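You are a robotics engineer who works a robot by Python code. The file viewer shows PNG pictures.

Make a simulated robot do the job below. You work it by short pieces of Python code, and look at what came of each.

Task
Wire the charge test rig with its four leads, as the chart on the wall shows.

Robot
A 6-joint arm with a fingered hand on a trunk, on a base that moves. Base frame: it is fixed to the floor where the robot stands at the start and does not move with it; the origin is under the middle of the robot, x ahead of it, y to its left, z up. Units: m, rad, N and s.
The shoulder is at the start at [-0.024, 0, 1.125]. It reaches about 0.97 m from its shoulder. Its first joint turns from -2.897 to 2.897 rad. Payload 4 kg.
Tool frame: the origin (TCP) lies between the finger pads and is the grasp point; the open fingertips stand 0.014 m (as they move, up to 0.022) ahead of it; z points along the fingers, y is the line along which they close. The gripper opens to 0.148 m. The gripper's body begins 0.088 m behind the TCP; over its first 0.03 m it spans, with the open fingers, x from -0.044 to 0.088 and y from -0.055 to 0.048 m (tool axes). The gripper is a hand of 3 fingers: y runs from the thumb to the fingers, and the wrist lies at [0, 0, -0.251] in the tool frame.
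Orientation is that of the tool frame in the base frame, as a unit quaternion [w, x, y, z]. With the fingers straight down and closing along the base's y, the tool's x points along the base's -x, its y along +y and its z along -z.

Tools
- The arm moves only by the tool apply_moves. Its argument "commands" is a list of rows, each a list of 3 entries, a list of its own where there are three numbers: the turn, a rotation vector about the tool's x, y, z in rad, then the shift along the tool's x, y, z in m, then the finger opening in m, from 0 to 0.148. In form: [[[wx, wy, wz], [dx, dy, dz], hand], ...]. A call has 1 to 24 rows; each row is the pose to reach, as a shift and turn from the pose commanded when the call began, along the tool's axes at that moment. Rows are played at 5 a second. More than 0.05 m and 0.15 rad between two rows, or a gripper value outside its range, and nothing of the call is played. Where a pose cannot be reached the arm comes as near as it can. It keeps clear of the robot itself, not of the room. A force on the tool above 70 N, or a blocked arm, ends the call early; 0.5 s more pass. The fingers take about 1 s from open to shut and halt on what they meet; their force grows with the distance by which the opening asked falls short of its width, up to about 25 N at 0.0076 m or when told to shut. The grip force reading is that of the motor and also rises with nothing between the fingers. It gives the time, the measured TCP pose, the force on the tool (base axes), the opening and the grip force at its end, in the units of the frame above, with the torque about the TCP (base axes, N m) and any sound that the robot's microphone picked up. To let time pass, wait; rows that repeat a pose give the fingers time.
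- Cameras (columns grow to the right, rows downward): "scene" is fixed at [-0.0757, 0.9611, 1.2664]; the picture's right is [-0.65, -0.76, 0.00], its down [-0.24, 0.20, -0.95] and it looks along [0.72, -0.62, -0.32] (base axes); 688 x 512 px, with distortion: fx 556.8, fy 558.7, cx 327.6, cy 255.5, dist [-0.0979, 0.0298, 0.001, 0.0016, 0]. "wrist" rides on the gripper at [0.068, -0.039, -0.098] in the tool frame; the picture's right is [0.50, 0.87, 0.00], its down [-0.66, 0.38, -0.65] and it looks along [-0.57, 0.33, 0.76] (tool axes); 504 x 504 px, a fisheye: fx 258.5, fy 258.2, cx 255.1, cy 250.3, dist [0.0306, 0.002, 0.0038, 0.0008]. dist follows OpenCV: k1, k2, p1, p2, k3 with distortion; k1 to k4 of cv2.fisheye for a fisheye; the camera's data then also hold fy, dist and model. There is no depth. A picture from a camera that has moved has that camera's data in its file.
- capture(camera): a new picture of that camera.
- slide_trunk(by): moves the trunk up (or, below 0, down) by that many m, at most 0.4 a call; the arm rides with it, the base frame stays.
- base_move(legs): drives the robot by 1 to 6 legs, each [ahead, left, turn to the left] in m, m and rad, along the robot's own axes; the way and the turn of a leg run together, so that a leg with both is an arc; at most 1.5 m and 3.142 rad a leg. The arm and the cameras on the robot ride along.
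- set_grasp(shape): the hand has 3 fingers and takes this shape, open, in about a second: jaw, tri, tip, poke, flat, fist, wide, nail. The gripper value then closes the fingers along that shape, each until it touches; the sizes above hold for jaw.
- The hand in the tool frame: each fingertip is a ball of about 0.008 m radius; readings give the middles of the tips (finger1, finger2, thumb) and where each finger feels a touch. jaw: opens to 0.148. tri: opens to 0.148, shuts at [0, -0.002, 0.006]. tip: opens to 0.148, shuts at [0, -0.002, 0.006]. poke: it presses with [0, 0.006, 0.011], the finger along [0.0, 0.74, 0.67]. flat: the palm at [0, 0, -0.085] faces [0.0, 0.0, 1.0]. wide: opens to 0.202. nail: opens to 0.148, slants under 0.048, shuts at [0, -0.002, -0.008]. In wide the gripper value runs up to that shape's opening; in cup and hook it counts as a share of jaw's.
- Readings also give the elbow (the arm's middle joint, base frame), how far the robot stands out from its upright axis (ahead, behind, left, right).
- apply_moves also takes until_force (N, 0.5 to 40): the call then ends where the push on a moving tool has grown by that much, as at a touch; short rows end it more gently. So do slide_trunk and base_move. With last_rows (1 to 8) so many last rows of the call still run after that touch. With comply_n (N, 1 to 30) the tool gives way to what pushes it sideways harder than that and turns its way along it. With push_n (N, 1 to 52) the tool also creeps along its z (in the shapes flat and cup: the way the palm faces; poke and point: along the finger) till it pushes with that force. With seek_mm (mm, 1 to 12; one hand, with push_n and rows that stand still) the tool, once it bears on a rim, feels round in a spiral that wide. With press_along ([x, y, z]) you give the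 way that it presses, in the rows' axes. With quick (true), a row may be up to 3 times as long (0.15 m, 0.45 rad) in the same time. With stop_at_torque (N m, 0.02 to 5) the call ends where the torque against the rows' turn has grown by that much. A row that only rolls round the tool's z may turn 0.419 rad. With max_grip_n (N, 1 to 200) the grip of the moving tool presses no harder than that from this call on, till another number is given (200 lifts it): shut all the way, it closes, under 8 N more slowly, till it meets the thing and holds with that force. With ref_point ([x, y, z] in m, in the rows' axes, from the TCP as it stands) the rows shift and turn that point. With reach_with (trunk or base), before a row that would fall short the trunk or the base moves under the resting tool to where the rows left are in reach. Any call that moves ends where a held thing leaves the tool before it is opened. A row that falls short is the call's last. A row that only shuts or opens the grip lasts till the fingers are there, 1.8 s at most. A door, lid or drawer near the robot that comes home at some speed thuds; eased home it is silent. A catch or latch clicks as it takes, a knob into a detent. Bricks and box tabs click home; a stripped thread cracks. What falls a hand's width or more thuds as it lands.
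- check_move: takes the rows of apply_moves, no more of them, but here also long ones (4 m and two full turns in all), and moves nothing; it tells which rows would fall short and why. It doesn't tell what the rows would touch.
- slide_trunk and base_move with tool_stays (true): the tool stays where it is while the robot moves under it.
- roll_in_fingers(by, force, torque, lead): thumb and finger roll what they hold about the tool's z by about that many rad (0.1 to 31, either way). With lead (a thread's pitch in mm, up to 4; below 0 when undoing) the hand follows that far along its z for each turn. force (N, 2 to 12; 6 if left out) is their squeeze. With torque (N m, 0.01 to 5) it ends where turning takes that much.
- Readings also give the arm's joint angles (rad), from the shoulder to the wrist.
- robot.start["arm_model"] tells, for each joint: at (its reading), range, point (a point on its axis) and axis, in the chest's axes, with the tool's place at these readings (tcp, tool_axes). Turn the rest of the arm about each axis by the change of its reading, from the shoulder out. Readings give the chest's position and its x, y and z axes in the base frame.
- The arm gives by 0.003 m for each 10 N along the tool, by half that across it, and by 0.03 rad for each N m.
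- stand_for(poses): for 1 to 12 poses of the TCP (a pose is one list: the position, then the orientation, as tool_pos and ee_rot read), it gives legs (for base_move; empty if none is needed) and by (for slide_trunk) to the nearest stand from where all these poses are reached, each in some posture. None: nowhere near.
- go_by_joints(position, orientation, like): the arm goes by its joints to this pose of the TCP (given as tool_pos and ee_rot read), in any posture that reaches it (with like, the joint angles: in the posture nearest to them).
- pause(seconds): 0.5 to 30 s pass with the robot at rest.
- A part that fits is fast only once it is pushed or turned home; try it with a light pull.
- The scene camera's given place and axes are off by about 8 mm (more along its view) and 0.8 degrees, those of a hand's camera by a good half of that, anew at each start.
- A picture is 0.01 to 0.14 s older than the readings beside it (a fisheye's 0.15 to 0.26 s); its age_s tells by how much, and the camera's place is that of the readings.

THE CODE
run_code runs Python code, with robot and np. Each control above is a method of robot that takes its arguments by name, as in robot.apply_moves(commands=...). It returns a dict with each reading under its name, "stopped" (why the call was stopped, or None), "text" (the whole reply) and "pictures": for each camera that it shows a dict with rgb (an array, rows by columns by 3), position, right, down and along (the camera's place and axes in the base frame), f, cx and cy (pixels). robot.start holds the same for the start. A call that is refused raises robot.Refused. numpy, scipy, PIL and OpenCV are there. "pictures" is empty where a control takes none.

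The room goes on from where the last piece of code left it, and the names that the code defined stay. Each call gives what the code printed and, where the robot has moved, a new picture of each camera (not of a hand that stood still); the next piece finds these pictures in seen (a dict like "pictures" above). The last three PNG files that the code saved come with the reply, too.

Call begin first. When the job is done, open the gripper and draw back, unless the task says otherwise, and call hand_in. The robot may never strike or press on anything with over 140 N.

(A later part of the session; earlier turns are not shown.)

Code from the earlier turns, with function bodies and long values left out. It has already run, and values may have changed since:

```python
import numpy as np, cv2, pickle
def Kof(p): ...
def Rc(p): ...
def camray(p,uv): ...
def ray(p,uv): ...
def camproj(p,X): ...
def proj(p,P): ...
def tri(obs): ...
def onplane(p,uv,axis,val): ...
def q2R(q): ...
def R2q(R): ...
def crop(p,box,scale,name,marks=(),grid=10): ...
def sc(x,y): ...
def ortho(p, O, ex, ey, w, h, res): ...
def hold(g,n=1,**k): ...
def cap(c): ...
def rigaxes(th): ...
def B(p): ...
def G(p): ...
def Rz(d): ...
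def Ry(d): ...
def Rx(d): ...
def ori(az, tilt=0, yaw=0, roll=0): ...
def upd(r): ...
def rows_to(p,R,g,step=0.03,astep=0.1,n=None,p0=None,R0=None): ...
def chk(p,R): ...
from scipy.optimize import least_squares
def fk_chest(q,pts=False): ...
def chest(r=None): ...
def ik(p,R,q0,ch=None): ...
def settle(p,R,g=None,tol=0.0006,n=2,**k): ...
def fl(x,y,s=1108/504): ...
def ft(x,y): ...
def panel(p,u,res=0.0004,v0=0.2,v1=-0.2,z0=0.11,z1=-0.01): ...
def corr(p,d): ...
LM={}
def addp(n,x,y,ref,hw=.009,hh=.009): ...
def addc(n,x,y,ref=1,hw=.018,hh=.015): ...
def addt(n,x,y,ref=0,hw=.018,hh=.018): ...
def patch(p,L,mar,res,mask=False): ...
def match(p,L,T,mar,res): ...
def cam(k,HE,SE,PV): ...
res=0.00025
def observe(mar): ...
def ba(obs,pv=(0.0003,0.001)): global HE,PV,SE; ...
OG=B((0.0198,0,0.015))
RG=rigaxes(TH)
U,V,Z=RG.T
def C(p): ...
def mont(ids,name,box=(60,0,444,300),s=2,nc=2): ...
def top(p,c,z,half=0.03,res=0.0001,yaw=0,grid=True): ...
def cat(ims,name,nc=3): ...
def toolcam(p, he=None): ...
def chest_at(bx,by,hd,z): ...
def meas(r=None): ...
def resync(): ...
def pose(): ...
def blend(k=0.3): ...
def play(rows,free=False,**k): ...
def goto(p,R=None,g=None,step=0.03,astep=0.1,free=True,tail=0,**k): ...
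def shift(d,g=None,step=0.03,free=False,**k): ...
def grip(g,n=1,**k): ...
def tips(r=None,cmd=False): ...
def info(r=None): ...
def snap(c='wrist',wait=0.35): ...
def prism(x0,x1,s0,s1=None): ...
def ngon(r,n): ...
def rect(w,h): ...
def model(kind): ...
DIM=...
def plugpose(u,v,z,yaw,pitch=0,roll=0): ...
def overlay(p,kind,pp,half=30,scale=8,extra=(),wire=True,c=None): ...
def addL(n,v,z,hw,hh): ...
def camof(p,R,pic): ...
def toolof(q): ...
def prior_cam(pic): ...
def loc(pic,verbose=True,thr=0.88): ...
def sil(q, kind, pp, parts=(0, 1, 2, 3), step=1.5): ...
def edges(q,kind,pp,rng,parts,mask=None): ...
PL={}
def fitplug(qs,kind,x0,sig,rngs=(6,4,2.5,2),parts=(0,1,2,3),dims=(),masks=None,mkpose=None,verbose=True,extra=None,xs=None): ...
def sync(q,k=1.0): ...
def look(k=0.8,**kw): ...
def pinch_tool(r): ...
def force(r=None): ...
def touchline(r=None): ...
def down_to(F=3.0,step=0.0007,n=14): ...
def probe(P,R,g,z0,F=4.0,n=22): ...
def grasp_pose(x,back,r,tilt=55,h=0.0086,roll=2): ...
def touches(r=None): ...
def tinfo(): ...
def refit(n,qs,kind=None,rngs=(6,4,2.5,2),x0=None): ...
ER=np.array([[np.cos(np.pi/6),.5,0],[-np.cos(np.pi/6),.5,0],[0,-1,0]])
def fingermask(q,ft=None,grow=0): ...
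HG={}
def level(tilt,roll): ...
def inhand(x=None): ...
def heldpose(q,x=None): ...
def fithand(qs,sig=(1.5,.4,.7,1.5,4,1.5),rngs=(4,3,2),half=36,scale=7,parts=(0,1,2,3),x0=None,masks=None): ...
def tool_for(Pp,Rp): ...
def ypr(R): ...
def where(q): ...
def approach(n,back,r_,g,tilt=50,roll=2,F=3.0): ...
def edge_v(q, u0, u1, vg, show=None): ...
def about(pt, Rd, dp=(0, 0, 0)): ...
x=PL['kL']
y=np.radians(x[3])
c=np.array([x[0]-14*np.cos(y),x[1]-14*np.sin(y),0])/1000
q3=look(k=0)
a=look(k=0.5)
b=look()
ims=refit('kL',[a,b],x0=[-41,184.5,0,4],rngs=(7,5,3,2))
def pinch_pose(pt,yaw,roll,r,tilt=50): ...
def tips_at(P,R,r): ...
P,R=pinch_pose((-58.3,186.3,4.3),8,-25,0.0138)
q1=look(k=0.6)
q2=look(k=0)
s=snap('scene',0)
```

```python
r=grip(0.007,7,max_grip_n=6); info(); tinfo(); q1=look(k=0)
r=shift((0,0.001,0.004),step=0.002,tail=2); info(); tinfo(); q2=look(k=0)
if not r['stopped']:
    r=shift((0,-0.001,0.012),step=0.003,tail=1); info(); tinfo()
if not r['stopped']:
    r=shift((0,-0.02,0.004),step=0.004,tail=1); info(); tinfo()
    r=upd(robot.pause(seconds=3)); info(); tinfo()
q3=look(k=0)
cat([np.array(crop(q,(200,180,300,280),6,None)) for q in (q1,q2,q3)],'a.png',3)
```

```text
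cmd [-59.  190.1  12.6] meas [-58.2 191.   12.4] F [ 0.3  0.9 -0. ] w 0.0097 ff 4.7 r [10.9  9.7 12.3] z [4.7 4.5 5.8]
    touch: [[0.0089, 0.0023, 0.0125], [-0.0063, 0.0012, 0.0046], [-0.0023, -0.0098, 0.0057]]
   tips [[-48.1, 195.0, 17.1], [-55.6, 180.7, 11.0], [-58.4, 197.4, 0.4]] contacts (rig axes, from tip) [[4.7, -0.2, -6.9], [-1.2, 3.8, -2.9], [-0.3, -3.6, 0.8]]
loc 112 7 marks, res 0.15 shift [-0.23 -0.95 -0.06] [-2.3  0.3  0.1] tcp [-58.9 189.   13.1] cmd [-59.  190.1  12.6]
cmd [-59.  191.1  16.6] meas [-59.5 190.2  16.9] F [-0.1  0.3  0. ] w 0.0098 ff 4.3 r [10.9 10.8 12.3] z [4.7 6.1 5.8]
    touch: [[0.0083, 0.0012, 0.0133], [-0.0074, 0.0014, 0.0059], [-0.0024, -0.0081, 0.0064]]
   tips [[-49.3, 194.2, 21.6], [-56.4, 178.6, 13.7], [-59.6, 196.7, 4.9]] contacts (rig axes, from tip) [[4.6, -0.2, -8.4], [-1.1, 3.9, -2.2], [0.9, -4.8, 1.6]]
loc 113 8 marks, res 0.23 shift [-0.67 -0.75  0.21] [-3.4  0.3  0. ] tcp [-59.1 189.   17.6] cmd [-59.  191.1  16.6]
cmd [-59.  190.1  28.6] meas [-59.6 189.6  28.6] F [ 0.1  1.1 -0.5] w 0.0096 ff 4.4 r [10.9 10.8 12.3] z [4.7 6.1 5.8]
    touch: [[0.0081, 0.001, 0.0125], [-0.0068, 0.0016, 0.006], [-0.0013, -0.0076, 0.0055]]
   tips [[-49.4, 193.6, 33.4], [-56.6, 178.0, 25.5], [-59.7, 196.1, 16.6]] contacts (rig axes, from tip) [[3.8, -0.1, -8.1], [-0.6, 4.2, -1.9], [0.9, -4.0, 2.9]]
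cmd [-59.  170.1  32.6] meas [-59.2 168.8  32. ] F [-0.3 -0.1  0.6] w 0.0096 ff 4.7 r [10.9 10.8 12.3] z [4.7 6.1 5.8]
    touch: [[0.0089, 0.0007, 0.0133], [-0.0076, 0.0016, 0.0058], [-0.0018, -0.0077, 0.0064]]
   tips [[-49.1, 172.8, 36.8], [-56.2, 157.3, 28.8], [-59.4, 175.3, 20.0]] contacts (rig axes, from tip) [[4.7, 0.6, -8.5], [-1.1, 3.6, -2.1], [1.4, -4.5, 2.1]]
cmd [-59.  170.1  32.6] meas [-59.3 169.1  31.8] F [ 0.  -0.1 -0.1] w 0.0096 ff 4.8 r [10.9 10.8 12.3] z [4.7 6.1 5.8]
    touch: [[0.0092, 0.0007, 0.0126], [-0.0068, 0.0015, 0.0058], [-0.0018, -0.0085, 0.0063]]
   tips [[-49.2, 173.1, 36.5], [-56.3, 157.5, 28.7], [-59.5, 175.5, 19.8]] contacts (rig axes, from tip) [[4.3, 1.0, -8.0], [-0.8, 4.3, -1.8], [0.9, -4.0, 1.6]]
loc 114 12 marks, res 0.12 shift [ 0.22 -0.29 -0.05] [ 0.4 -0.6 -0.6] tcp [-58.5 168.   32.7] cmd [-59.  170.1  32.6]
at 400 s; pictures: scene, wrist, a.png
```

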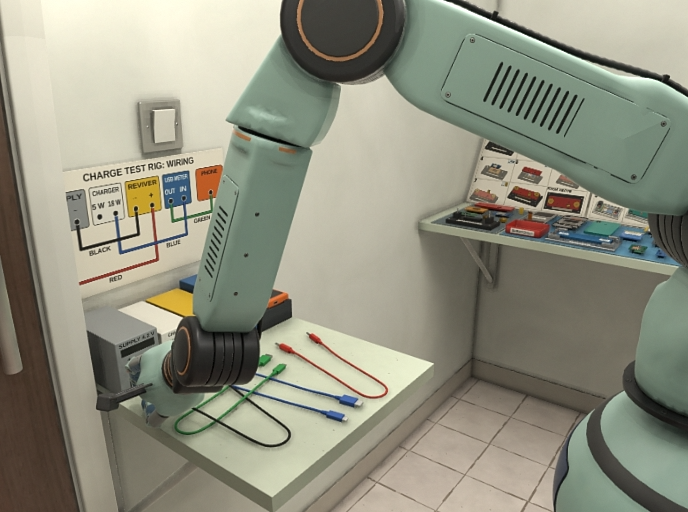

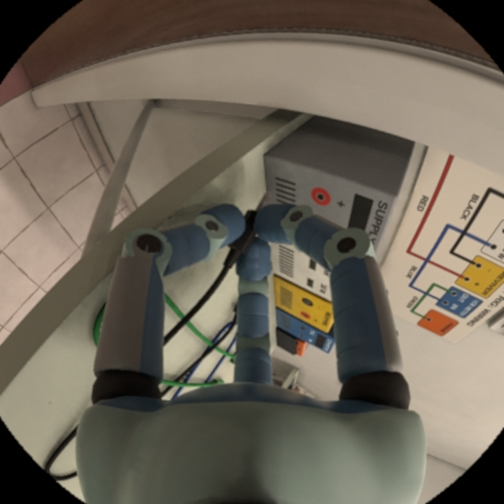

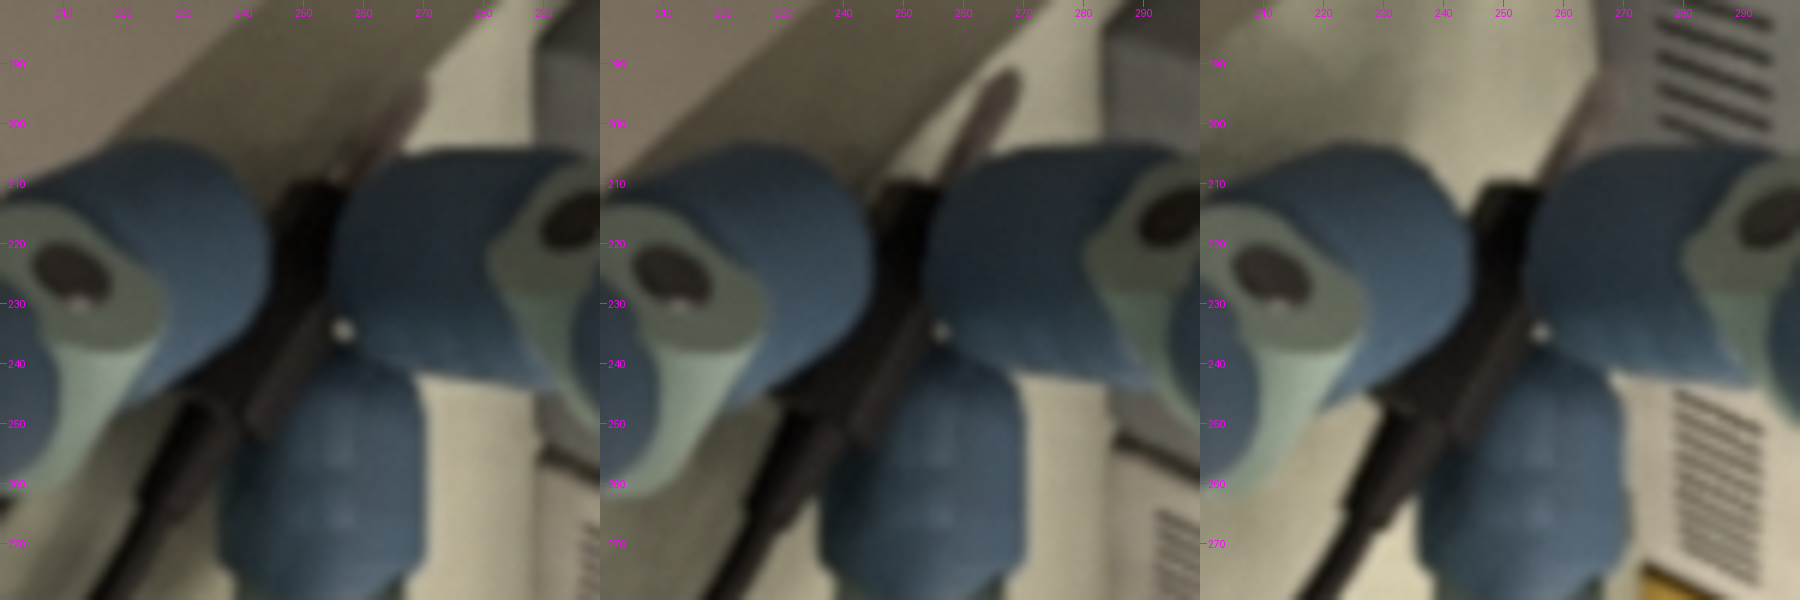

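```python
sync(q3)
HG.clear(); HG.update(kind='B',L=level(50,0),x0=np.array([18.5,0,-8.3,3,-2,25]))
r=goto(B((-0.075,0.135,0.055)),ori(30,50,0,-10),step=0.005,astep=0.04,tail=2,free=False); info(); tinfo()
a=look(); s=snap('scene',0)
ims=fithand([q2,a],sig=(2,.6,.8,6,6,15),rngs=(5,4,3,2),half=50,scale=6); where(a)
cat(ims+[overlay(C(s),'B',heldpose(a),half=30,scale=10)],'a.png',3)
```

```text
cmd [-75. 135.  55.] meas [-76.  137.4  55.6] F [ 0.3 -0.2  0. ] w 0.0101 ff 4.4 r [10.9 11.2 12.3] z [4.7 5.1 5.8]
    touch: [[0.0093, 0.0007, 0.0125], [-0.007, 0.0009, 0.0046], [-0.0021, -0.008, 0.0056]]
   tips [[-65.4, 138.6, 60.8], [-75.2, 126.2, 50.5], [-75.3, 146.6, 45.7]] contacts (rig axes, from tip) [[4.4, 2.5, -7.5], [-0.9, 5.7, -1.3], [-0.2, -4.9, 1.0]]
loc 115 9 marks, res 0.15 shift [-0.17 -0.52  0.67] [ 1.5 -0.1 -0.9] tcp [-75.6 135.7  56.1] cmd [-75. 135.  55.]
fit [17.56  0.33 -8.54  2.84 -2.07 34.87] n [61, 59] med res px 0.45
   plug shoulder [-58.11 134.54  47.56] nose [-42.14 135.17  46.8 ] yaw/pitch/roll [ 2.3 -2.8 25. ]
at 402 s; pictures: scene, wrist, a.png
```

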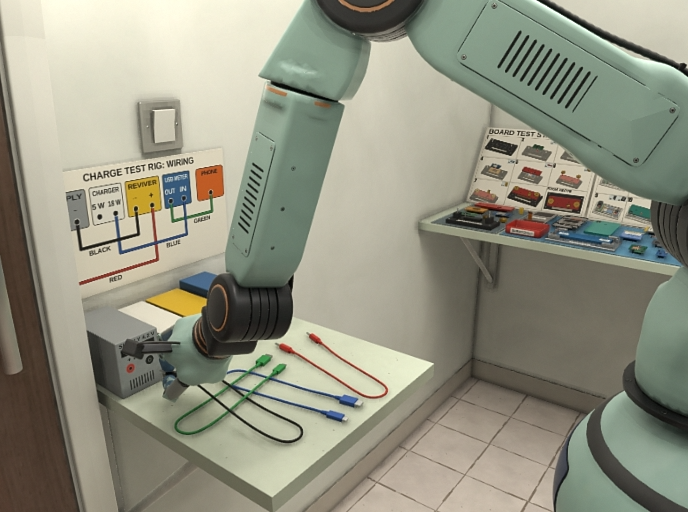

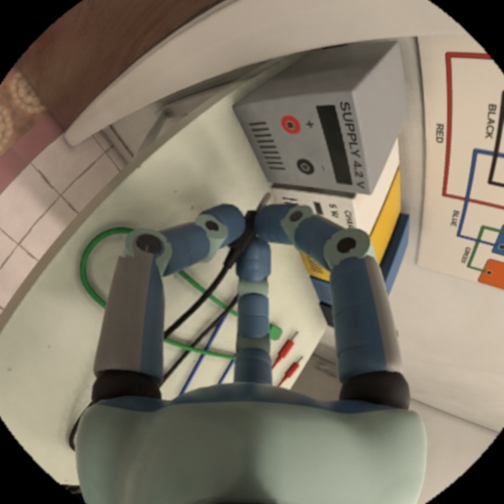

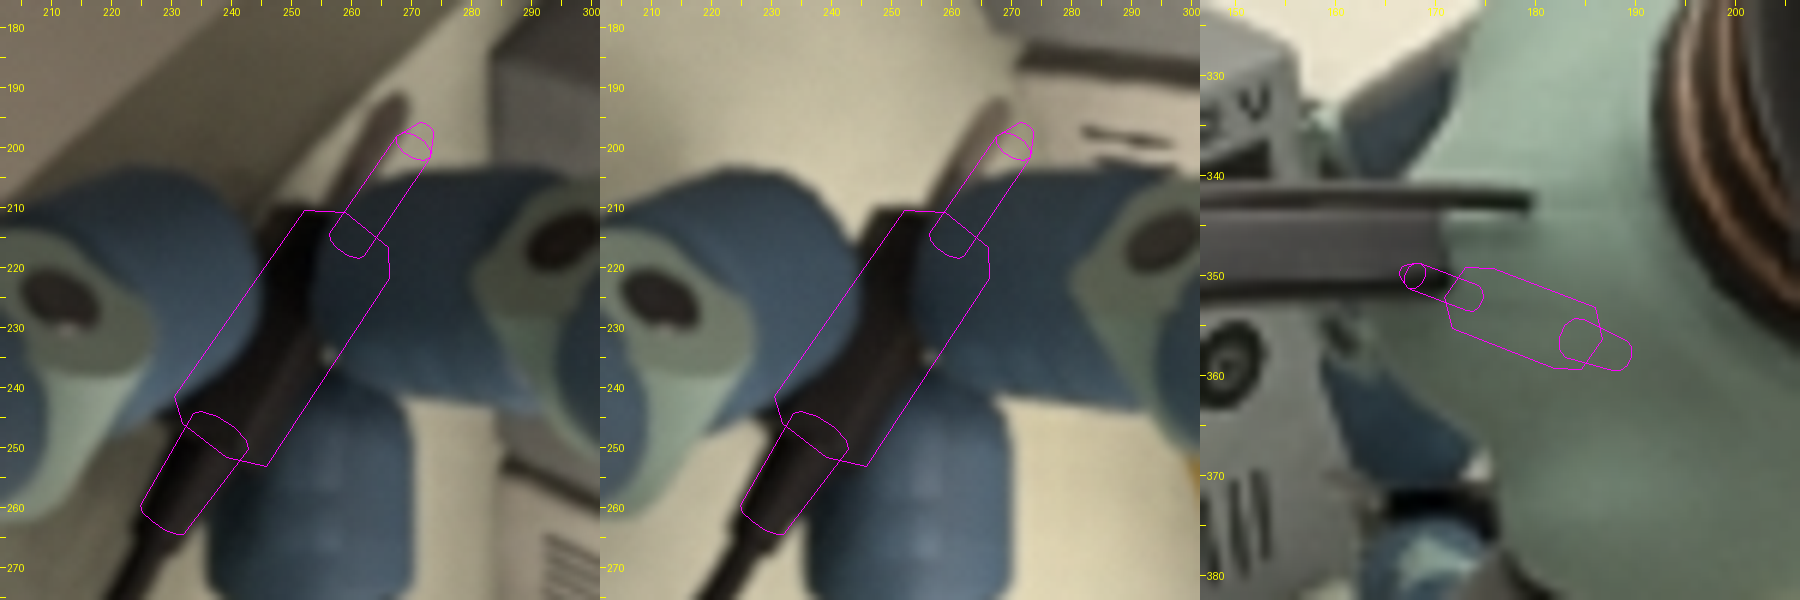

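```python
lib10=r'''
def pinchmid(rs):
    m=[]
    for r in rs:
        t=touches(r); f=np.array(r['fingertips'])
        m.append((f[1]+f[2])/2)
    return np.mean(m,0)
def kfit(q,kps,mid,sig=(4,2,2,10,10,10),smid=(0.5,1.0)):
    x0=np.array(HG['x0'],float)
    def f(x):
        P,R=heldpose(q,x); o=[((proj(q,P+R@np.array(X)/1000)-uv)/0.4) for X,uv in kps]
        return np.concatenate(o+[(x-x0)/np.array(sig),midres(x,mid,smid)])
    s=least_squares(f,x0); HG['x']=s.x; print('kfit',s.x.round(2),s.fun.round(1))
def midres(x,mid,smid=(0.5,1.0),dz=0):
    a,b=inhand(x); L=HG['L']; t=((mid-a)@b[:,0]); d=L.T@(a+b[:,0]*t-mid)*1000
    return np.array([d[1]/smid[0],(d[2]-HG.get('dz',0))/smid[1]])
def fithand(qs,sig=(4,2,2,10,10,10),rngs=(2,1.5),half=50,scale=6,parts=(0,1,2,3),x0=None,masks=None,smid=(0.5,1.0)):
    mid=pinchmid([q['r'] for q in qs])
    HG['x']=fitplug(qs,HG['kind'],HG['x0'] if x0 is None else x0,sig,rngs=rngs,parts=parts,mkpose=lambda x,q:heldpose(q,x),xs=HG.get('x'),masks=masks,extra=lambda x:midres(x,mid,smid))
    print('   off the pinch middle (left, up)',(midres(HG['x'],mid,(1,1))).round(2))
    return [overlay(q,HG['kind'],heldpose(q),half=half,scale=scale) for q in qs]
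'''
open('lib.py','a').write(lib10); exec(lib10)
mid=pinchmid([a['r'],q2['r']]); print(mid@HG['L']*1000)
kfit(a,[((16,0,0),(267.7,192.8)),((-33.2,0,0),(227.3,263))],mid)
ims=fithand([q2,a]); where(a); cat(ims,'a.png',2)
```

```text
[ 0.9047  0.528  -7.7894]
kfit [16.78  3.05 -9.1   8.21 -1.54 25.  ] [ 0.2  0.2  0.2  0.  -0.4  1.5 -0.4  0.5  0.   0.   0.4 -0.9]
fit [15.78  3.28 -7.93 10.46  0.94 21.02] n [77, 79] med res px 0.33
   off the pinch middle (left, up) [ 0.01 -0.39]
   plug shoulder [-59.88 137.56  47.66] nose [-44.14 140.42  47.36] yaw/pitch/roll [10.3 -1.1 11.3]
at 402 s; pictures: a.png
```

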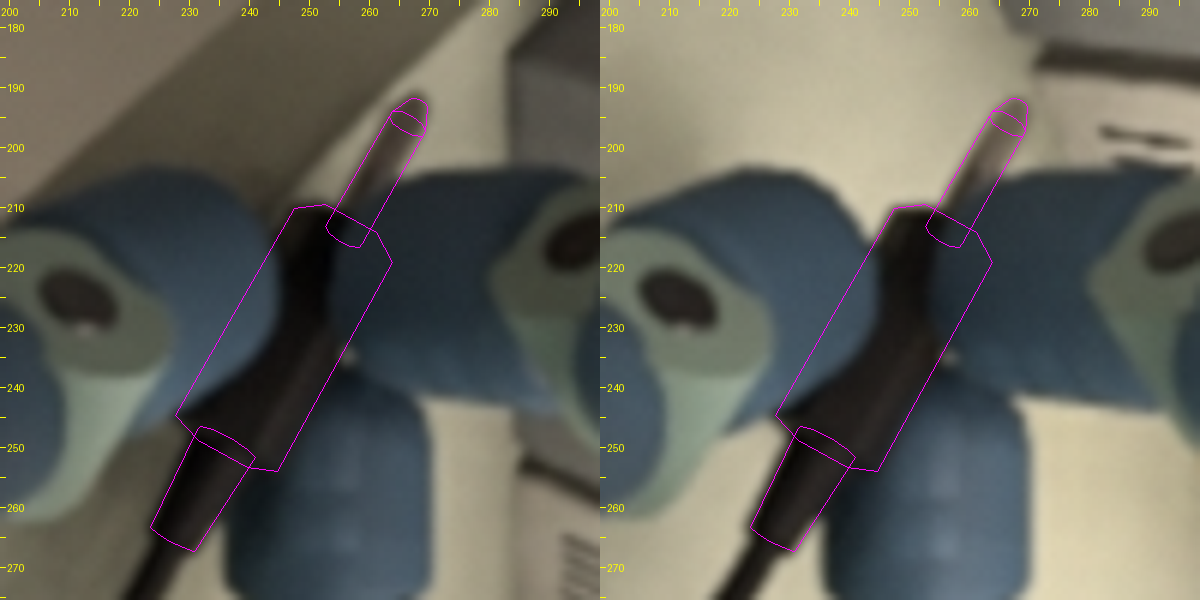

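```python
SK={}; ims=[]
for n in ['S+','S-','C5','C18','R-','R+','OUT','IN','PH']:
    T=LM[n]['T']; k=8 if n!='PH' else 5
    Tf=T[::-1,::-1][k:-k,k:-k].copy(); c=cv2.matchTemplate(T,Tf,cv2.TM_CCOEFF_NORMED); j,i=np.unravel_index(c.argmax(),c.shape)
    di=.5*(c[j,i-1]-c[j,i+1])/(c[j,i-1]-2*c[j,i]+c[j,i+1]); dj=.5*(c[j-1,i]-c[j+1,i])/(c[j-1,i]-2*c[j,i]+c[j+1,i])
    SK[n]=G(LM[n]['X']-V*(i+di-k)*res/2-Z*(j+dj-k)*res/2); print(n,SK[n]*1000)
    a_=np.zeros((73,73,3),np.uint8); a_[:T.shape[0]]=np.clip(T,0,255); ims.append(cv2.resize(a_,(292,292),interpolation=cv2.INTER_CUBIC))
cat(ims,'b.png',5)
HG['x']=np.array([16.2,3.15,-8.6,9.2,-0.5,22.])
def aim(n,gap,roll,dv=0,dz=0,yaw=0,pitch=0):
    Rp=RG@Rz(yaw)@Ry(-pitch)@Rx(roll); nose=B(SK[n]+np.array([-gap,dv,dz])/1000)
    return tool_for(nose-Rp[:,0]*DIM[HG['kind']]['T']/1000,Rp)
def view(q,n=None,half=45,scale=8,wire=True):
    P,R=heldpose(q); c=proj(q,P+R[:,0]*0.004)
    return overlay(q,HG['kind'],(P,R),half=half,scale=scale,c=c,wire=wire,extra=[B(SK[n])] if n else [])
P,R=aim('S-',10,22); r=goto(P,R,step=0.005,astep=0.04,tail=2,free=False); q=look(); where(q)
P,R=aim('S-',3,22); r=goto(P,R,step=0.002,tail=2,free=False); q2=look(); where(q2); info()
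cat([view(q,'S-'),view(q2,'S-',wire=False)],'a.png',2)
```

```text
S+ [  0.     161.7911  45.2864]
S- [ -0.     127.8286  45.1987]
C5 [ 0.     86.7942 44.9822]
C18 [-0.     56.7573 44.9635]
R- [ 0.     16.7841 45.0108]
R+ [ -0.     -17.2413  44.9345]
OUT [ -0.     -58.2743  44.806 ]
IN [  0.     -88.243   44.7439]
PH [   0.     -145.0275   45.9559]
loc 117 8 marks, res 0.14 shift [ 0.74 -0.05 -0.04] [ 2.2  1.4 -0.1] tcp [-42.7 125.7  51.5] cmd [-42.6 127.3  53.7]
   plug shoulder [-26.16 126.31  43.01] nose [-10.16 126.36  43.01] yaw/pitch/roll [ 0.2  0.  22.1]
loc 118 6 marks, res 0.16 shift [ 1.3  -0.63 -0.43] [ 1.3  1.5 -0.4] tcp [-35.  128.6  55.4] cmd [-35.6 127.3  53.7]
   plug shoulder [-18.48 129.12  46.91] nose [ -2.48 129.09  46.85] yaw/pitch/roll [-0.1 -0.2 21.9]
cmd [-35.1 128.4  55.1] meas [-36.6 129.8  55.5] F [-0.3  0.2 -0.1] w 0.01 ff 3.7 r [10.9 11.1 12.3] z [4.7 6.3 5.8]
    touch: [[0.0083, 0.0016, 0.0123], [-0.0083, 0.0014, 0.0057], [-0.0022, -0.0079, 0.0064]]
at 405 s; pictures: scene, wrist, b.png, a.png
```

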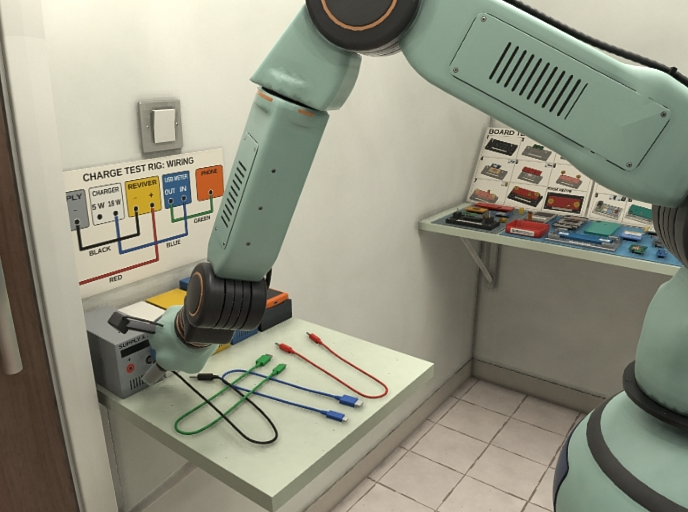

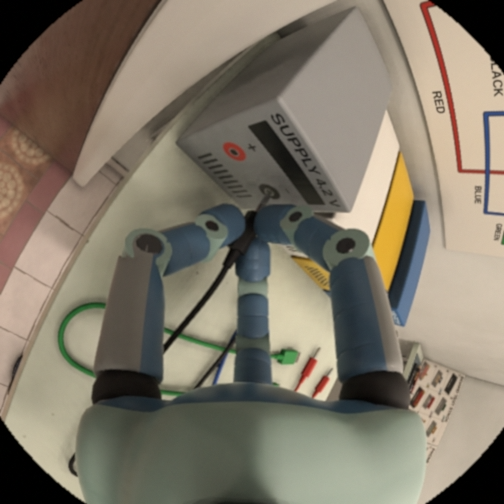

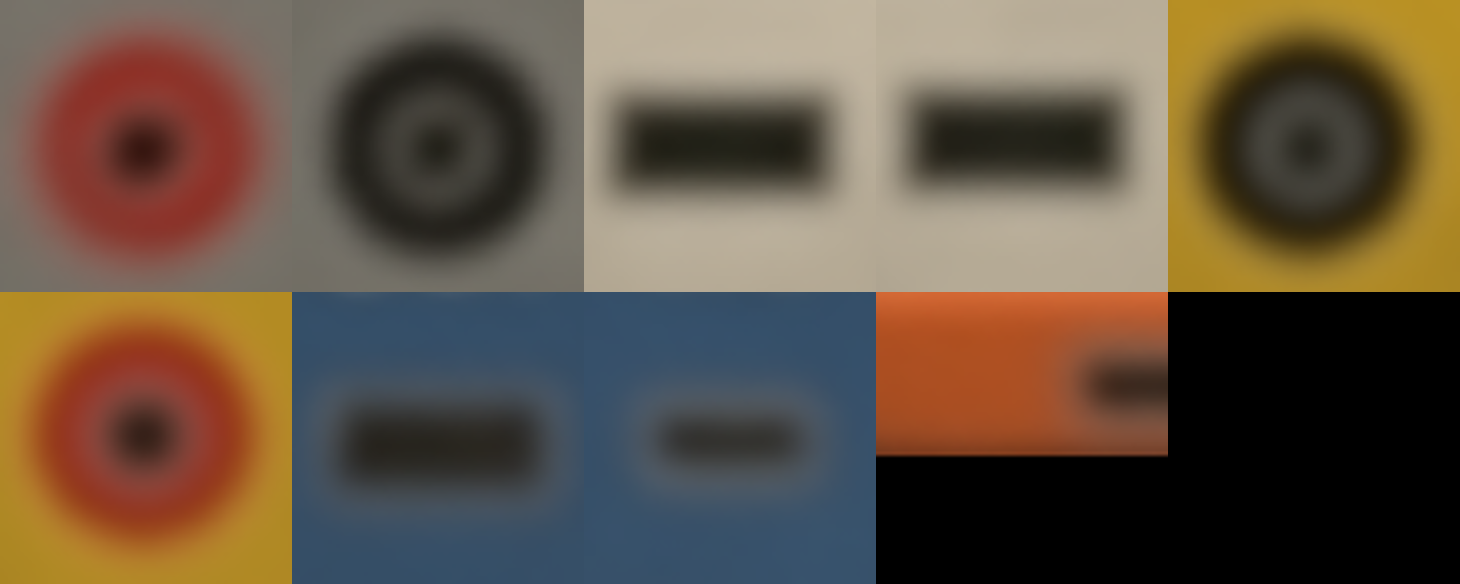

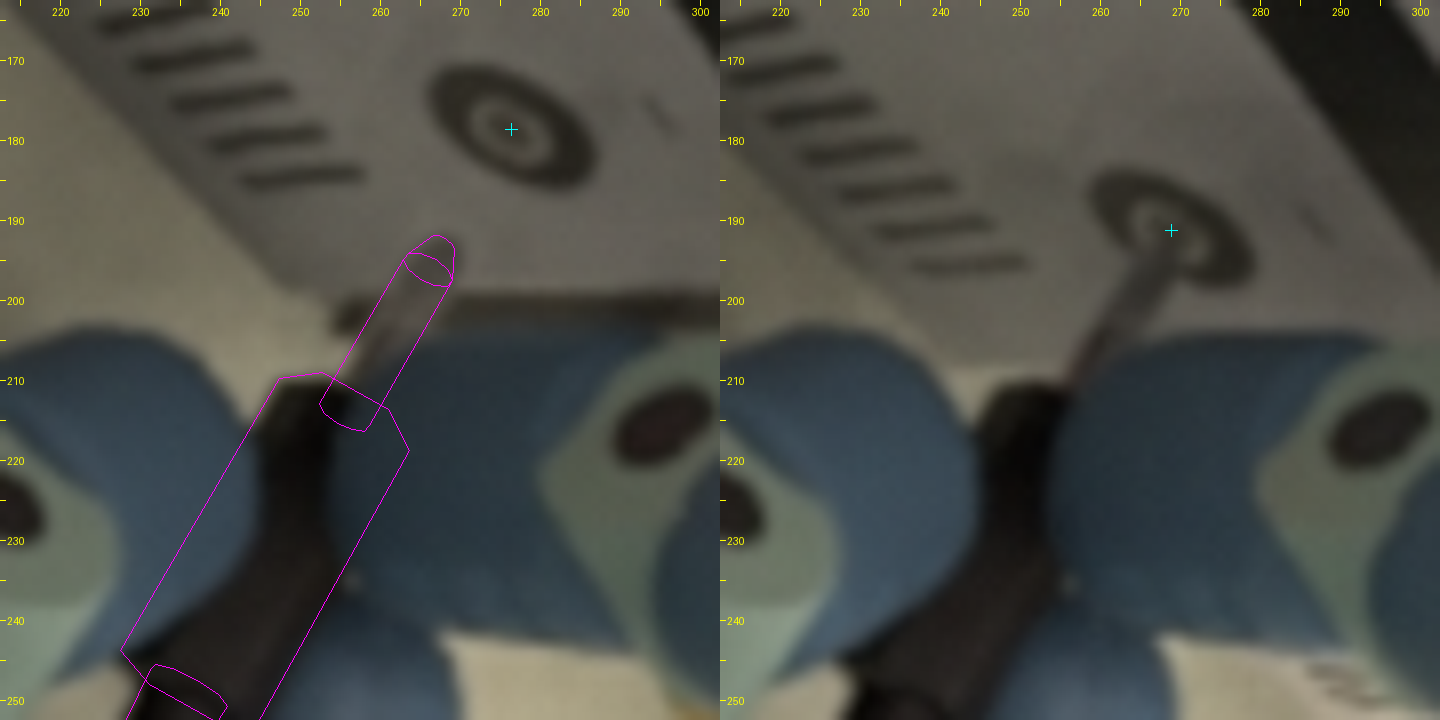

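```python
def servo(n,gap,dv=0,dz=0,tol=0.3,it=6,gain=0.7,q=None):
    for i in range(it):
        if q is None or i: q=look(k=0,verbose=False)
        P,R=heldpose(q); nose=G(P+R[:,0]*DIM[HG['kind']]['T']/1000)
        e=(SK[n]+np.array([-gap,dv,dz])/1000-nose); print('   err',(e*1000).round(2),ypr(R).round(1))
        if np.abs(e[1:]).max()<tol/1000 and abs(e[0])<0.0008: break
        if i==it-1: break
        r=shift(e*gain,tail=2)
        if r['stopped']: break
    return q
def feed(step=0.001,n=6,Fmax=2.0,pics=True):
    out=[]
    for i in range(n):
        r=shift((step,0,0),tail=3); f=force(); q=look(k=0,verbose=False); out.append(q)
        P,R=heldpose(q); nose=G(P+R[:,0]*DIM[HG['kind']]['T']/1000)*1000
        ft=np.array(r['fingertips'])
        print('nose',nose.round(1),'F',f.round(1),'ff',r['finger_force'],'r',((ft*ER).sum(1)*1000).round(1),[int(t is not None) for t in touches()],[l for l in r['text'].split('\n') if 'sound' in l or 'click' in l])
        if -f[0]>Fmax or np.hypot(f[1],f[2])>Fmax*1.5 or r['stopped']: break
    return out
q=servo('S-',2.0,q=q2)
qs=feed(0.001,6,1.8)
cat([view(q,'S-',wire=False,half=35),view(qs[len(qs)//2],'S-',wire=False,half=35),view(qs[-1],'S-',half=35)],'a.png',3)
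```

```text
err [ 0.48 -1.26 -1.65] [-0.1 -0.2 21.9]
   err [1.09 0.57 0.79] [-0.1 -0.2 22. ]
   err [0.37 0.01 0.99] [-0.1 -0.2 22. ]
   err [ 0.52 -0.    0.1 ] [-0.  -0.2 22. ]
nose [ -1.  127.6  45.2] F [0.  0.  0.2] ff 4.0 r [10.9 11.1 12.3] [1, 1, 1] []
nose [ -0.1 128.2  44.1] F [ 0.2 -0.  -0.3] ff 4.2 r [10.9 11.1 12.3] [1, 1, 1] []
nose [  1.4 127.9  44. ] F [0.1 0.1 0.2] ff 4.3 r [10.9 11.1 12.3] [1, 1, 1] []
nose [  2.7 127.7  44. ] F [ 0.2 -0.3 -0.1] ff 4.0 r [10.9 11.1 12.3] [1, 1, 1] []
nose [  3.6 129.   44.4] F [-0.3 -0.3 -0.1] ff 4.2 r [10.2 10.8 12.3] [1, 1, 1] []
nose [  5.2 128.6  44.9] F [-1.   0.4  0.3] ff 4.1 r [ 9.3 10.8 12.3] [1, 1, 1] []
at 413 s; pictures: scene, wrist, a.png
```

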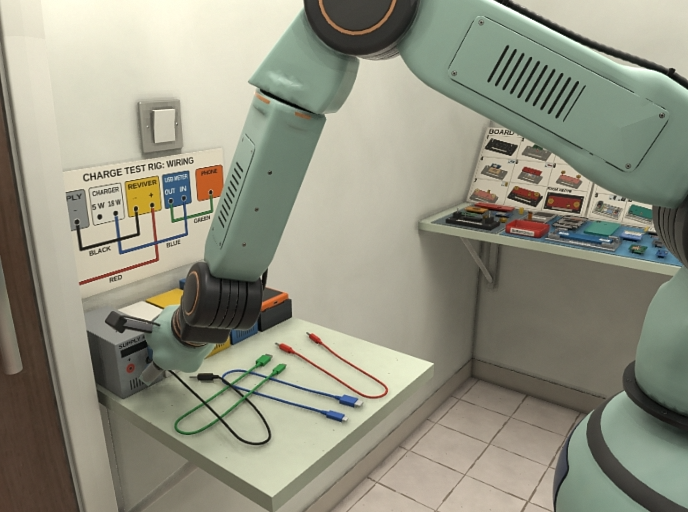

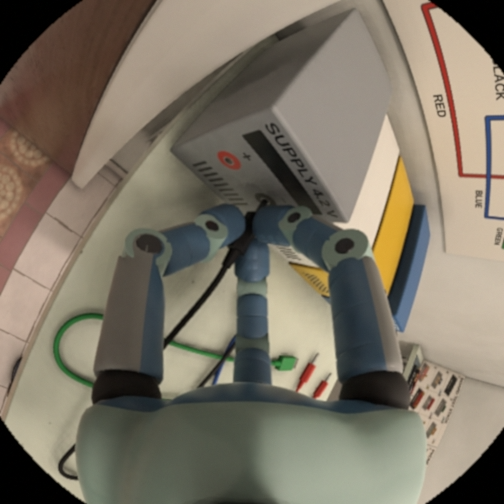

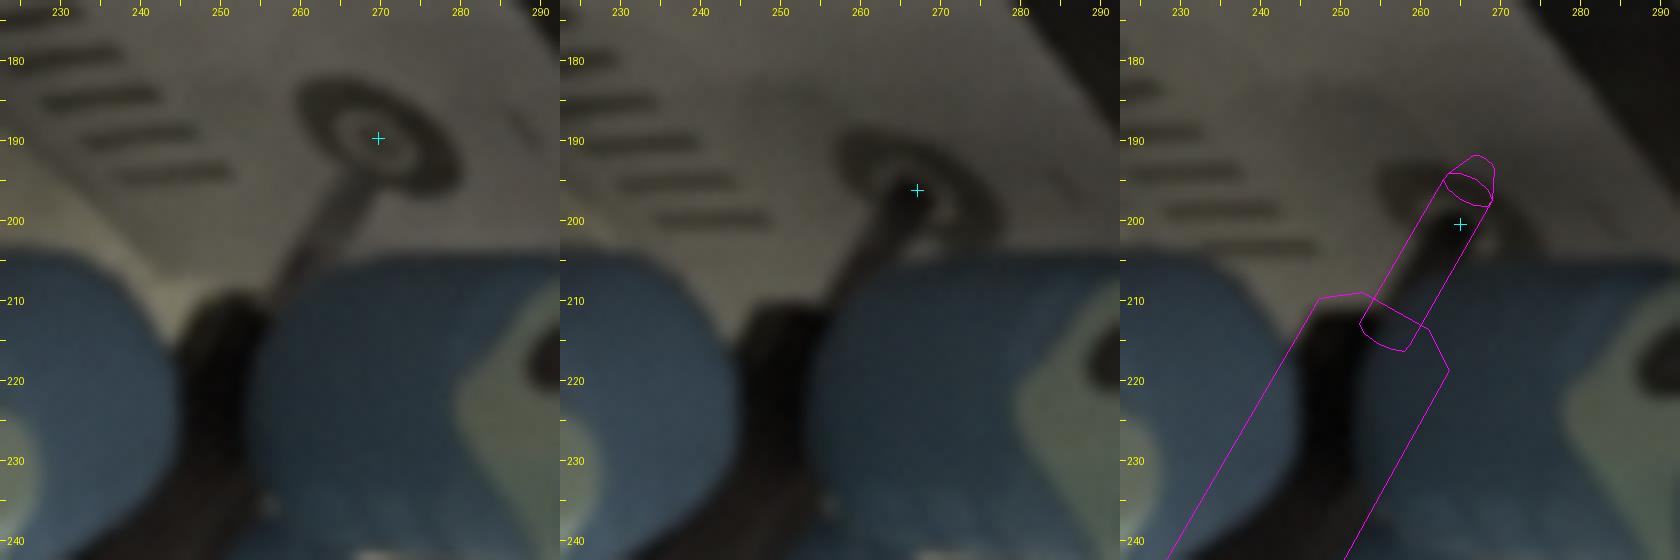

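```python
qs=feed(0.001,9,4.0)
cat([view(q,'S-',wire=False,half=40,scale=7) for q in (qs[0],qs[len(qs)//2])]+[view(qs[-1],'S-',half=40,scale=7)],'a.png',3)
```

```text
nose [  5.7 128.6  44.6] F [-1.6  0.2  1.1] ff 4.3 r [ 9.3 10.8 12.3] [1, 1, 1] []
nose [  6.  128.6  45.3] F [-2.5  0.6  0.7] ff 6.0 r [ 9.7 10.8 12.3] [1, 1, 1] []
nose [  6.3 128.7  45.6] F [-3.1  0.7  1. ] ff 5.9 r [ 9.7 10.6 12.3] [1, 1, 1] []
nose [  7.4 128.9  45. ] F [-3.3  0.2  1.3] ff 5.9 r [ 9.7 10.6 12.3] [1, 1, 1] []
nose [  7.5 128.8  46.7] F [-3.4  0.2  0.7] ff 5.8 r [ 9.7 10.6 12.3] [1, 1, 1] []
nose [ 10.  129.3  45.5] F [-4.   0.4  1.1] ff 5.7 r [ 9.7 10.6 12.3] [1, 1, 1] []
at 419 s; pictures: scene, wrist, a.png
```

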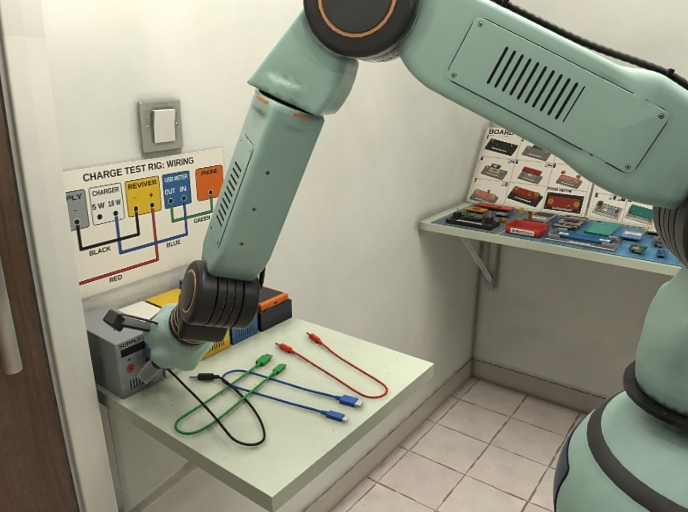

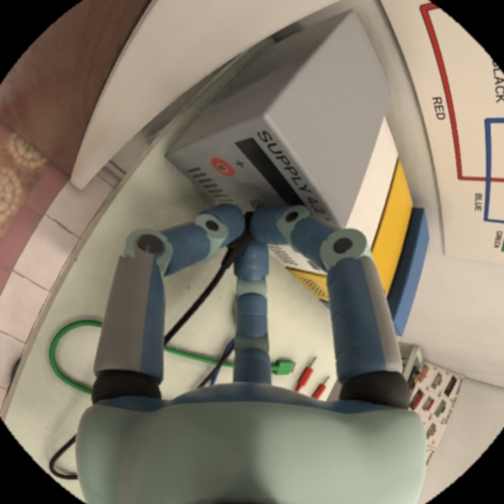

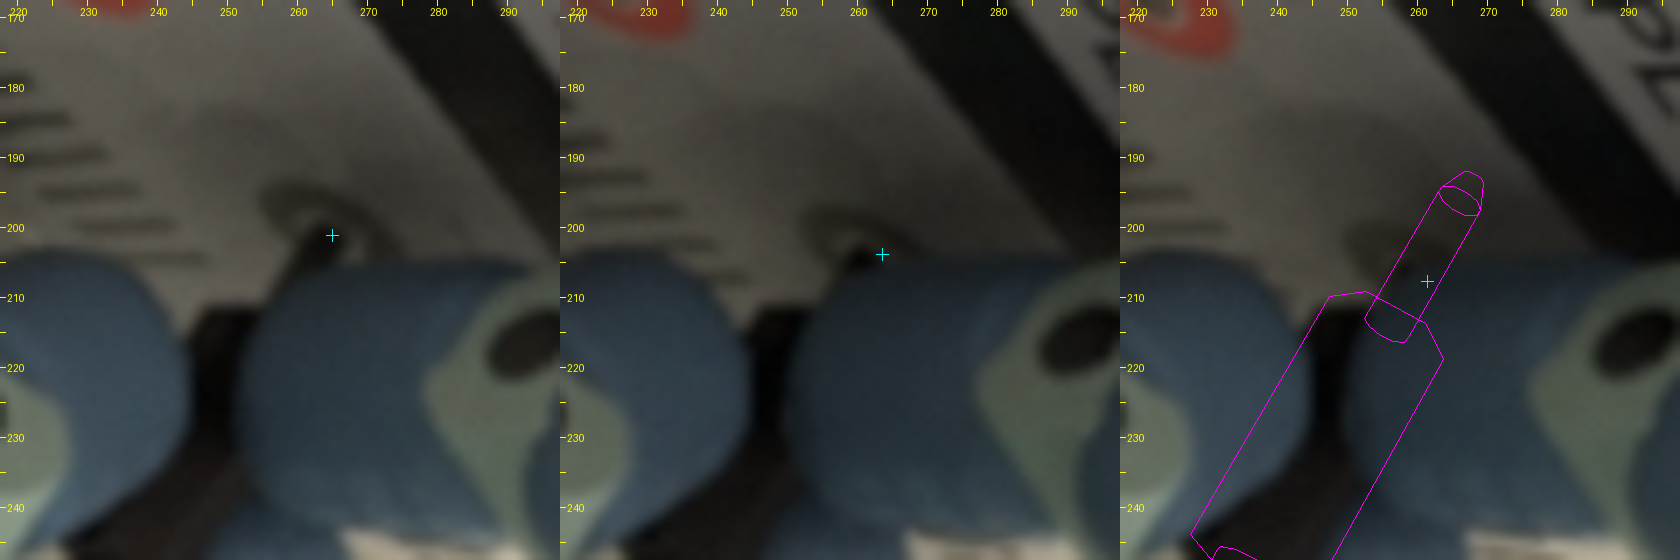

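```python
r=grip(0.003,3,max_grip_n=10); info(); tinfo()
qs=feed(0.001,9,9.0); tinfo()
cat([view(q,'S-',wire=False,half=50,scale=6) for q in (qs[0],qs[len(qs)//2])]+[view(qs[-1],'S-',half=50,scale=6)],'a.png',3)
```

```text
cmd [-21.8 127.9  55.2] meas [-22.5 130.   54.1] F [-3.4  0.4  1.3] w 0.0095 ff 10.1 r [ 8.6 10.6 12.3] z [3.7 6.6 5.8]
    touch: [[0.0069, 0.0014, 0.0119], [-0.0078, 0.0004, 0.0055], [-0.0023, -0.0083, 0.006]]
   tips [[-14.1, 130.9, 58.1], [-22.3, 120.7, 45.8], [-20.0, 140.5, 45.9]] contacts (rig axes, from tip) [[5.2, -0.9, -6.5], [-0.8, 5.1, -0.2], [-0.8, -4.7, -0.4]]
nose [ 10.4 129.4  45.6] F [-3.1  0.5  1.9] ff 10.2 r [ 8.3 10.6 12.3] [1, 1, 1] []
nose [ 10.5 128.2  46.1] F [-5.4  1.1  1.4] ff 10.2 r [ 8.3 11.2 12.3] [1, 1, 1] []
nose [ 10.5 128.2  46.1] F [-5.4  0.9  1.5] ff 10.0 r [ 8.3 10.3 12.3] [1, 1, 1] []
nose [ 12.  128.2  45.5] F [-8.9  0.9  2.3] ff 9.7 r [ 8.3 10.7 12.3] [1, 1, 1] []
nose [ 12.  128.2  45.6] F [-9.1  1.2  2. ] ff 10.2 r [ 8.3 10.7 12.3] [1, 1, 1] []
   tips [[-11.5, 129.8, 59.0], [-21.7, 120.7, 46.4], [-17.3, 139.5, 46.8]] contacts (rig axes, from tip) [[5.5, -0.7, -6.6], [0.3, 5.1, 0.3], [-0.8, -4.9, -0.2]]
at 424 s; pictures: scene, wrist, a.png
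```

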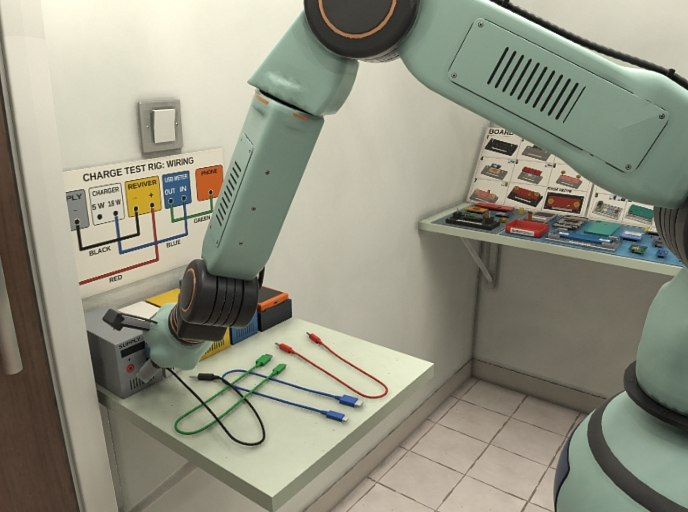

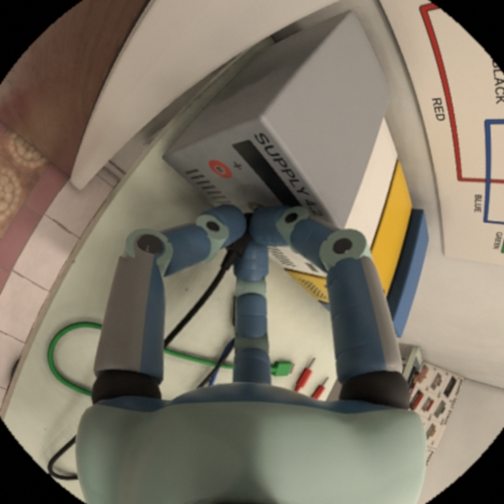

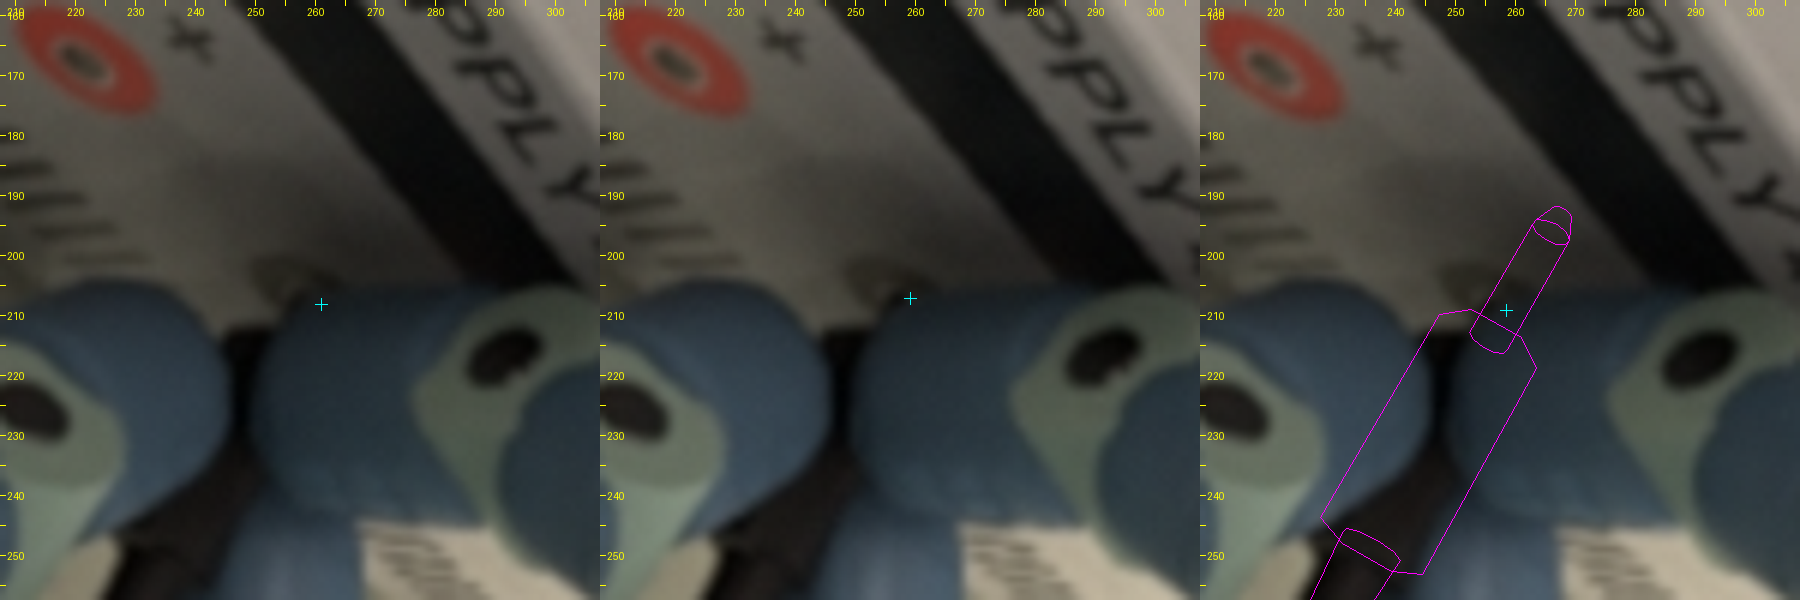

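```python
r=shift((-0.003,0,0),tail=2); info()
r=grip(0.014,3); info(); tinfo()
r=shift((-0.004,0,0.002),step=0.002,tail=1); info(); tinfo()
r=grip(0.02,2); r=shift((-0.008,0,0.012),step=0.004,tail=2); info(); a=look()
r=goto(B((-0.07,0.10,0.085)),ori(30,50,-5,-10),step=0.01,tail=2); b=look(); s=snap('scene',0)
def fitsock(n,kind,qs,d0,roll=0,rngs=(5,3,2),half=45,scale=6):
    c=SK[n]*1000
    x=fitplug(qs,kind,[-d0,c[1],c[2],0,0,roll],[5,.5,.5,4,4,15 if kind=='B' else 3],rngs=rngs,parts=(0,3))
    return x,[overlay(q,kind,plugpose(*x),half=half if q['model']=='fisheye' else half//3,scale=scale if q['model']=='fisheye' else scale*3,extra=[B(SK[n])]) for q in qs]
x,ims=fitsock('S-','B',[a,b,C(s)],6,22); cat(ims,'a.png',3)
```

```text
cmd [-19.8 127.9  55.2] meas [-20.3 129.1  54.8] F [-5.4  0.   3. ] w 0.0089 ff 9.8 r [ 8.6 11.5 12.3] z [3.7 4.4 5.8]
    touch: [[0.0061, 0.0013, 0.0117], [-0.0079, 0.0014, 0.0047], [-0.0015, -0.0088, 0.0057]]
cmd [-19.8 127.9  55.2] meas [-21.3 129.2  54. ] F [-0.9  0.1  0. ] w 0.0136 ff 0.0 r [10.9 14.  14.8] z [3.8 5.7 6. ]
    touch: [-, [-0.0086, 0.0007, 0.005], -]
   tips [[-11.5, 128.7, 59.9], [-23.3, 117.2, 45.0], [-19.4, 141.9, 44.5]] contacts (rig axes, from tip) [None, [0.5, 7.3, 0.3], None]
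cmd [-23.8 127.9  57.2] meas [-24.3 128.   54.6] F [ 1.2 -0.8 -0.4] w 0.0138 ff 0.0 r [10.9 13.4 14.8] z [3.8 5.6 6. ]
    touch: [-, [-0.0094, 0.0002, 0.0053], [-0.0031, -0.0091, 0.0063]]
   tips [[-14.5, 127.5, 60.5], [-26.4, 117.0, 45.4], [-22.4, 140.7, 45.1]] contacts (rig axes, from tip) [None, [0.3, 6.4, -0.4], [-0.7, -6.5, -0.1]]
cmd [-31.8 127.9  69.2] meas [-31.7 129.3  65.3] F [-0.  -0.   0.2] w 0.02 ff 0.1 r [16.9 17.3 17.1] z [5.9 6.  5.9]
loc 139 5 marks, res 0.13 shift [-0.34 -0.85  0.32] [ 0.1 -0.7 -1. ] tcp [-32.1 127.4  66.6] cmd [-31.8 127.9  69.2]
loc 140 10 marks, res 0.13 shift [0.09 0.66 0.13] [-0.9 -0.3 -2.4] tcp [-69.9 100.9  85.4] cmd [-70.2 100.3  84.9]
fit [ -7.02 128.07  45.19  -1.72  -0.04  27.57] n [51, 65, 15] med res px 0.15
at 432 s; pictures: scene, wrist, a.png
```

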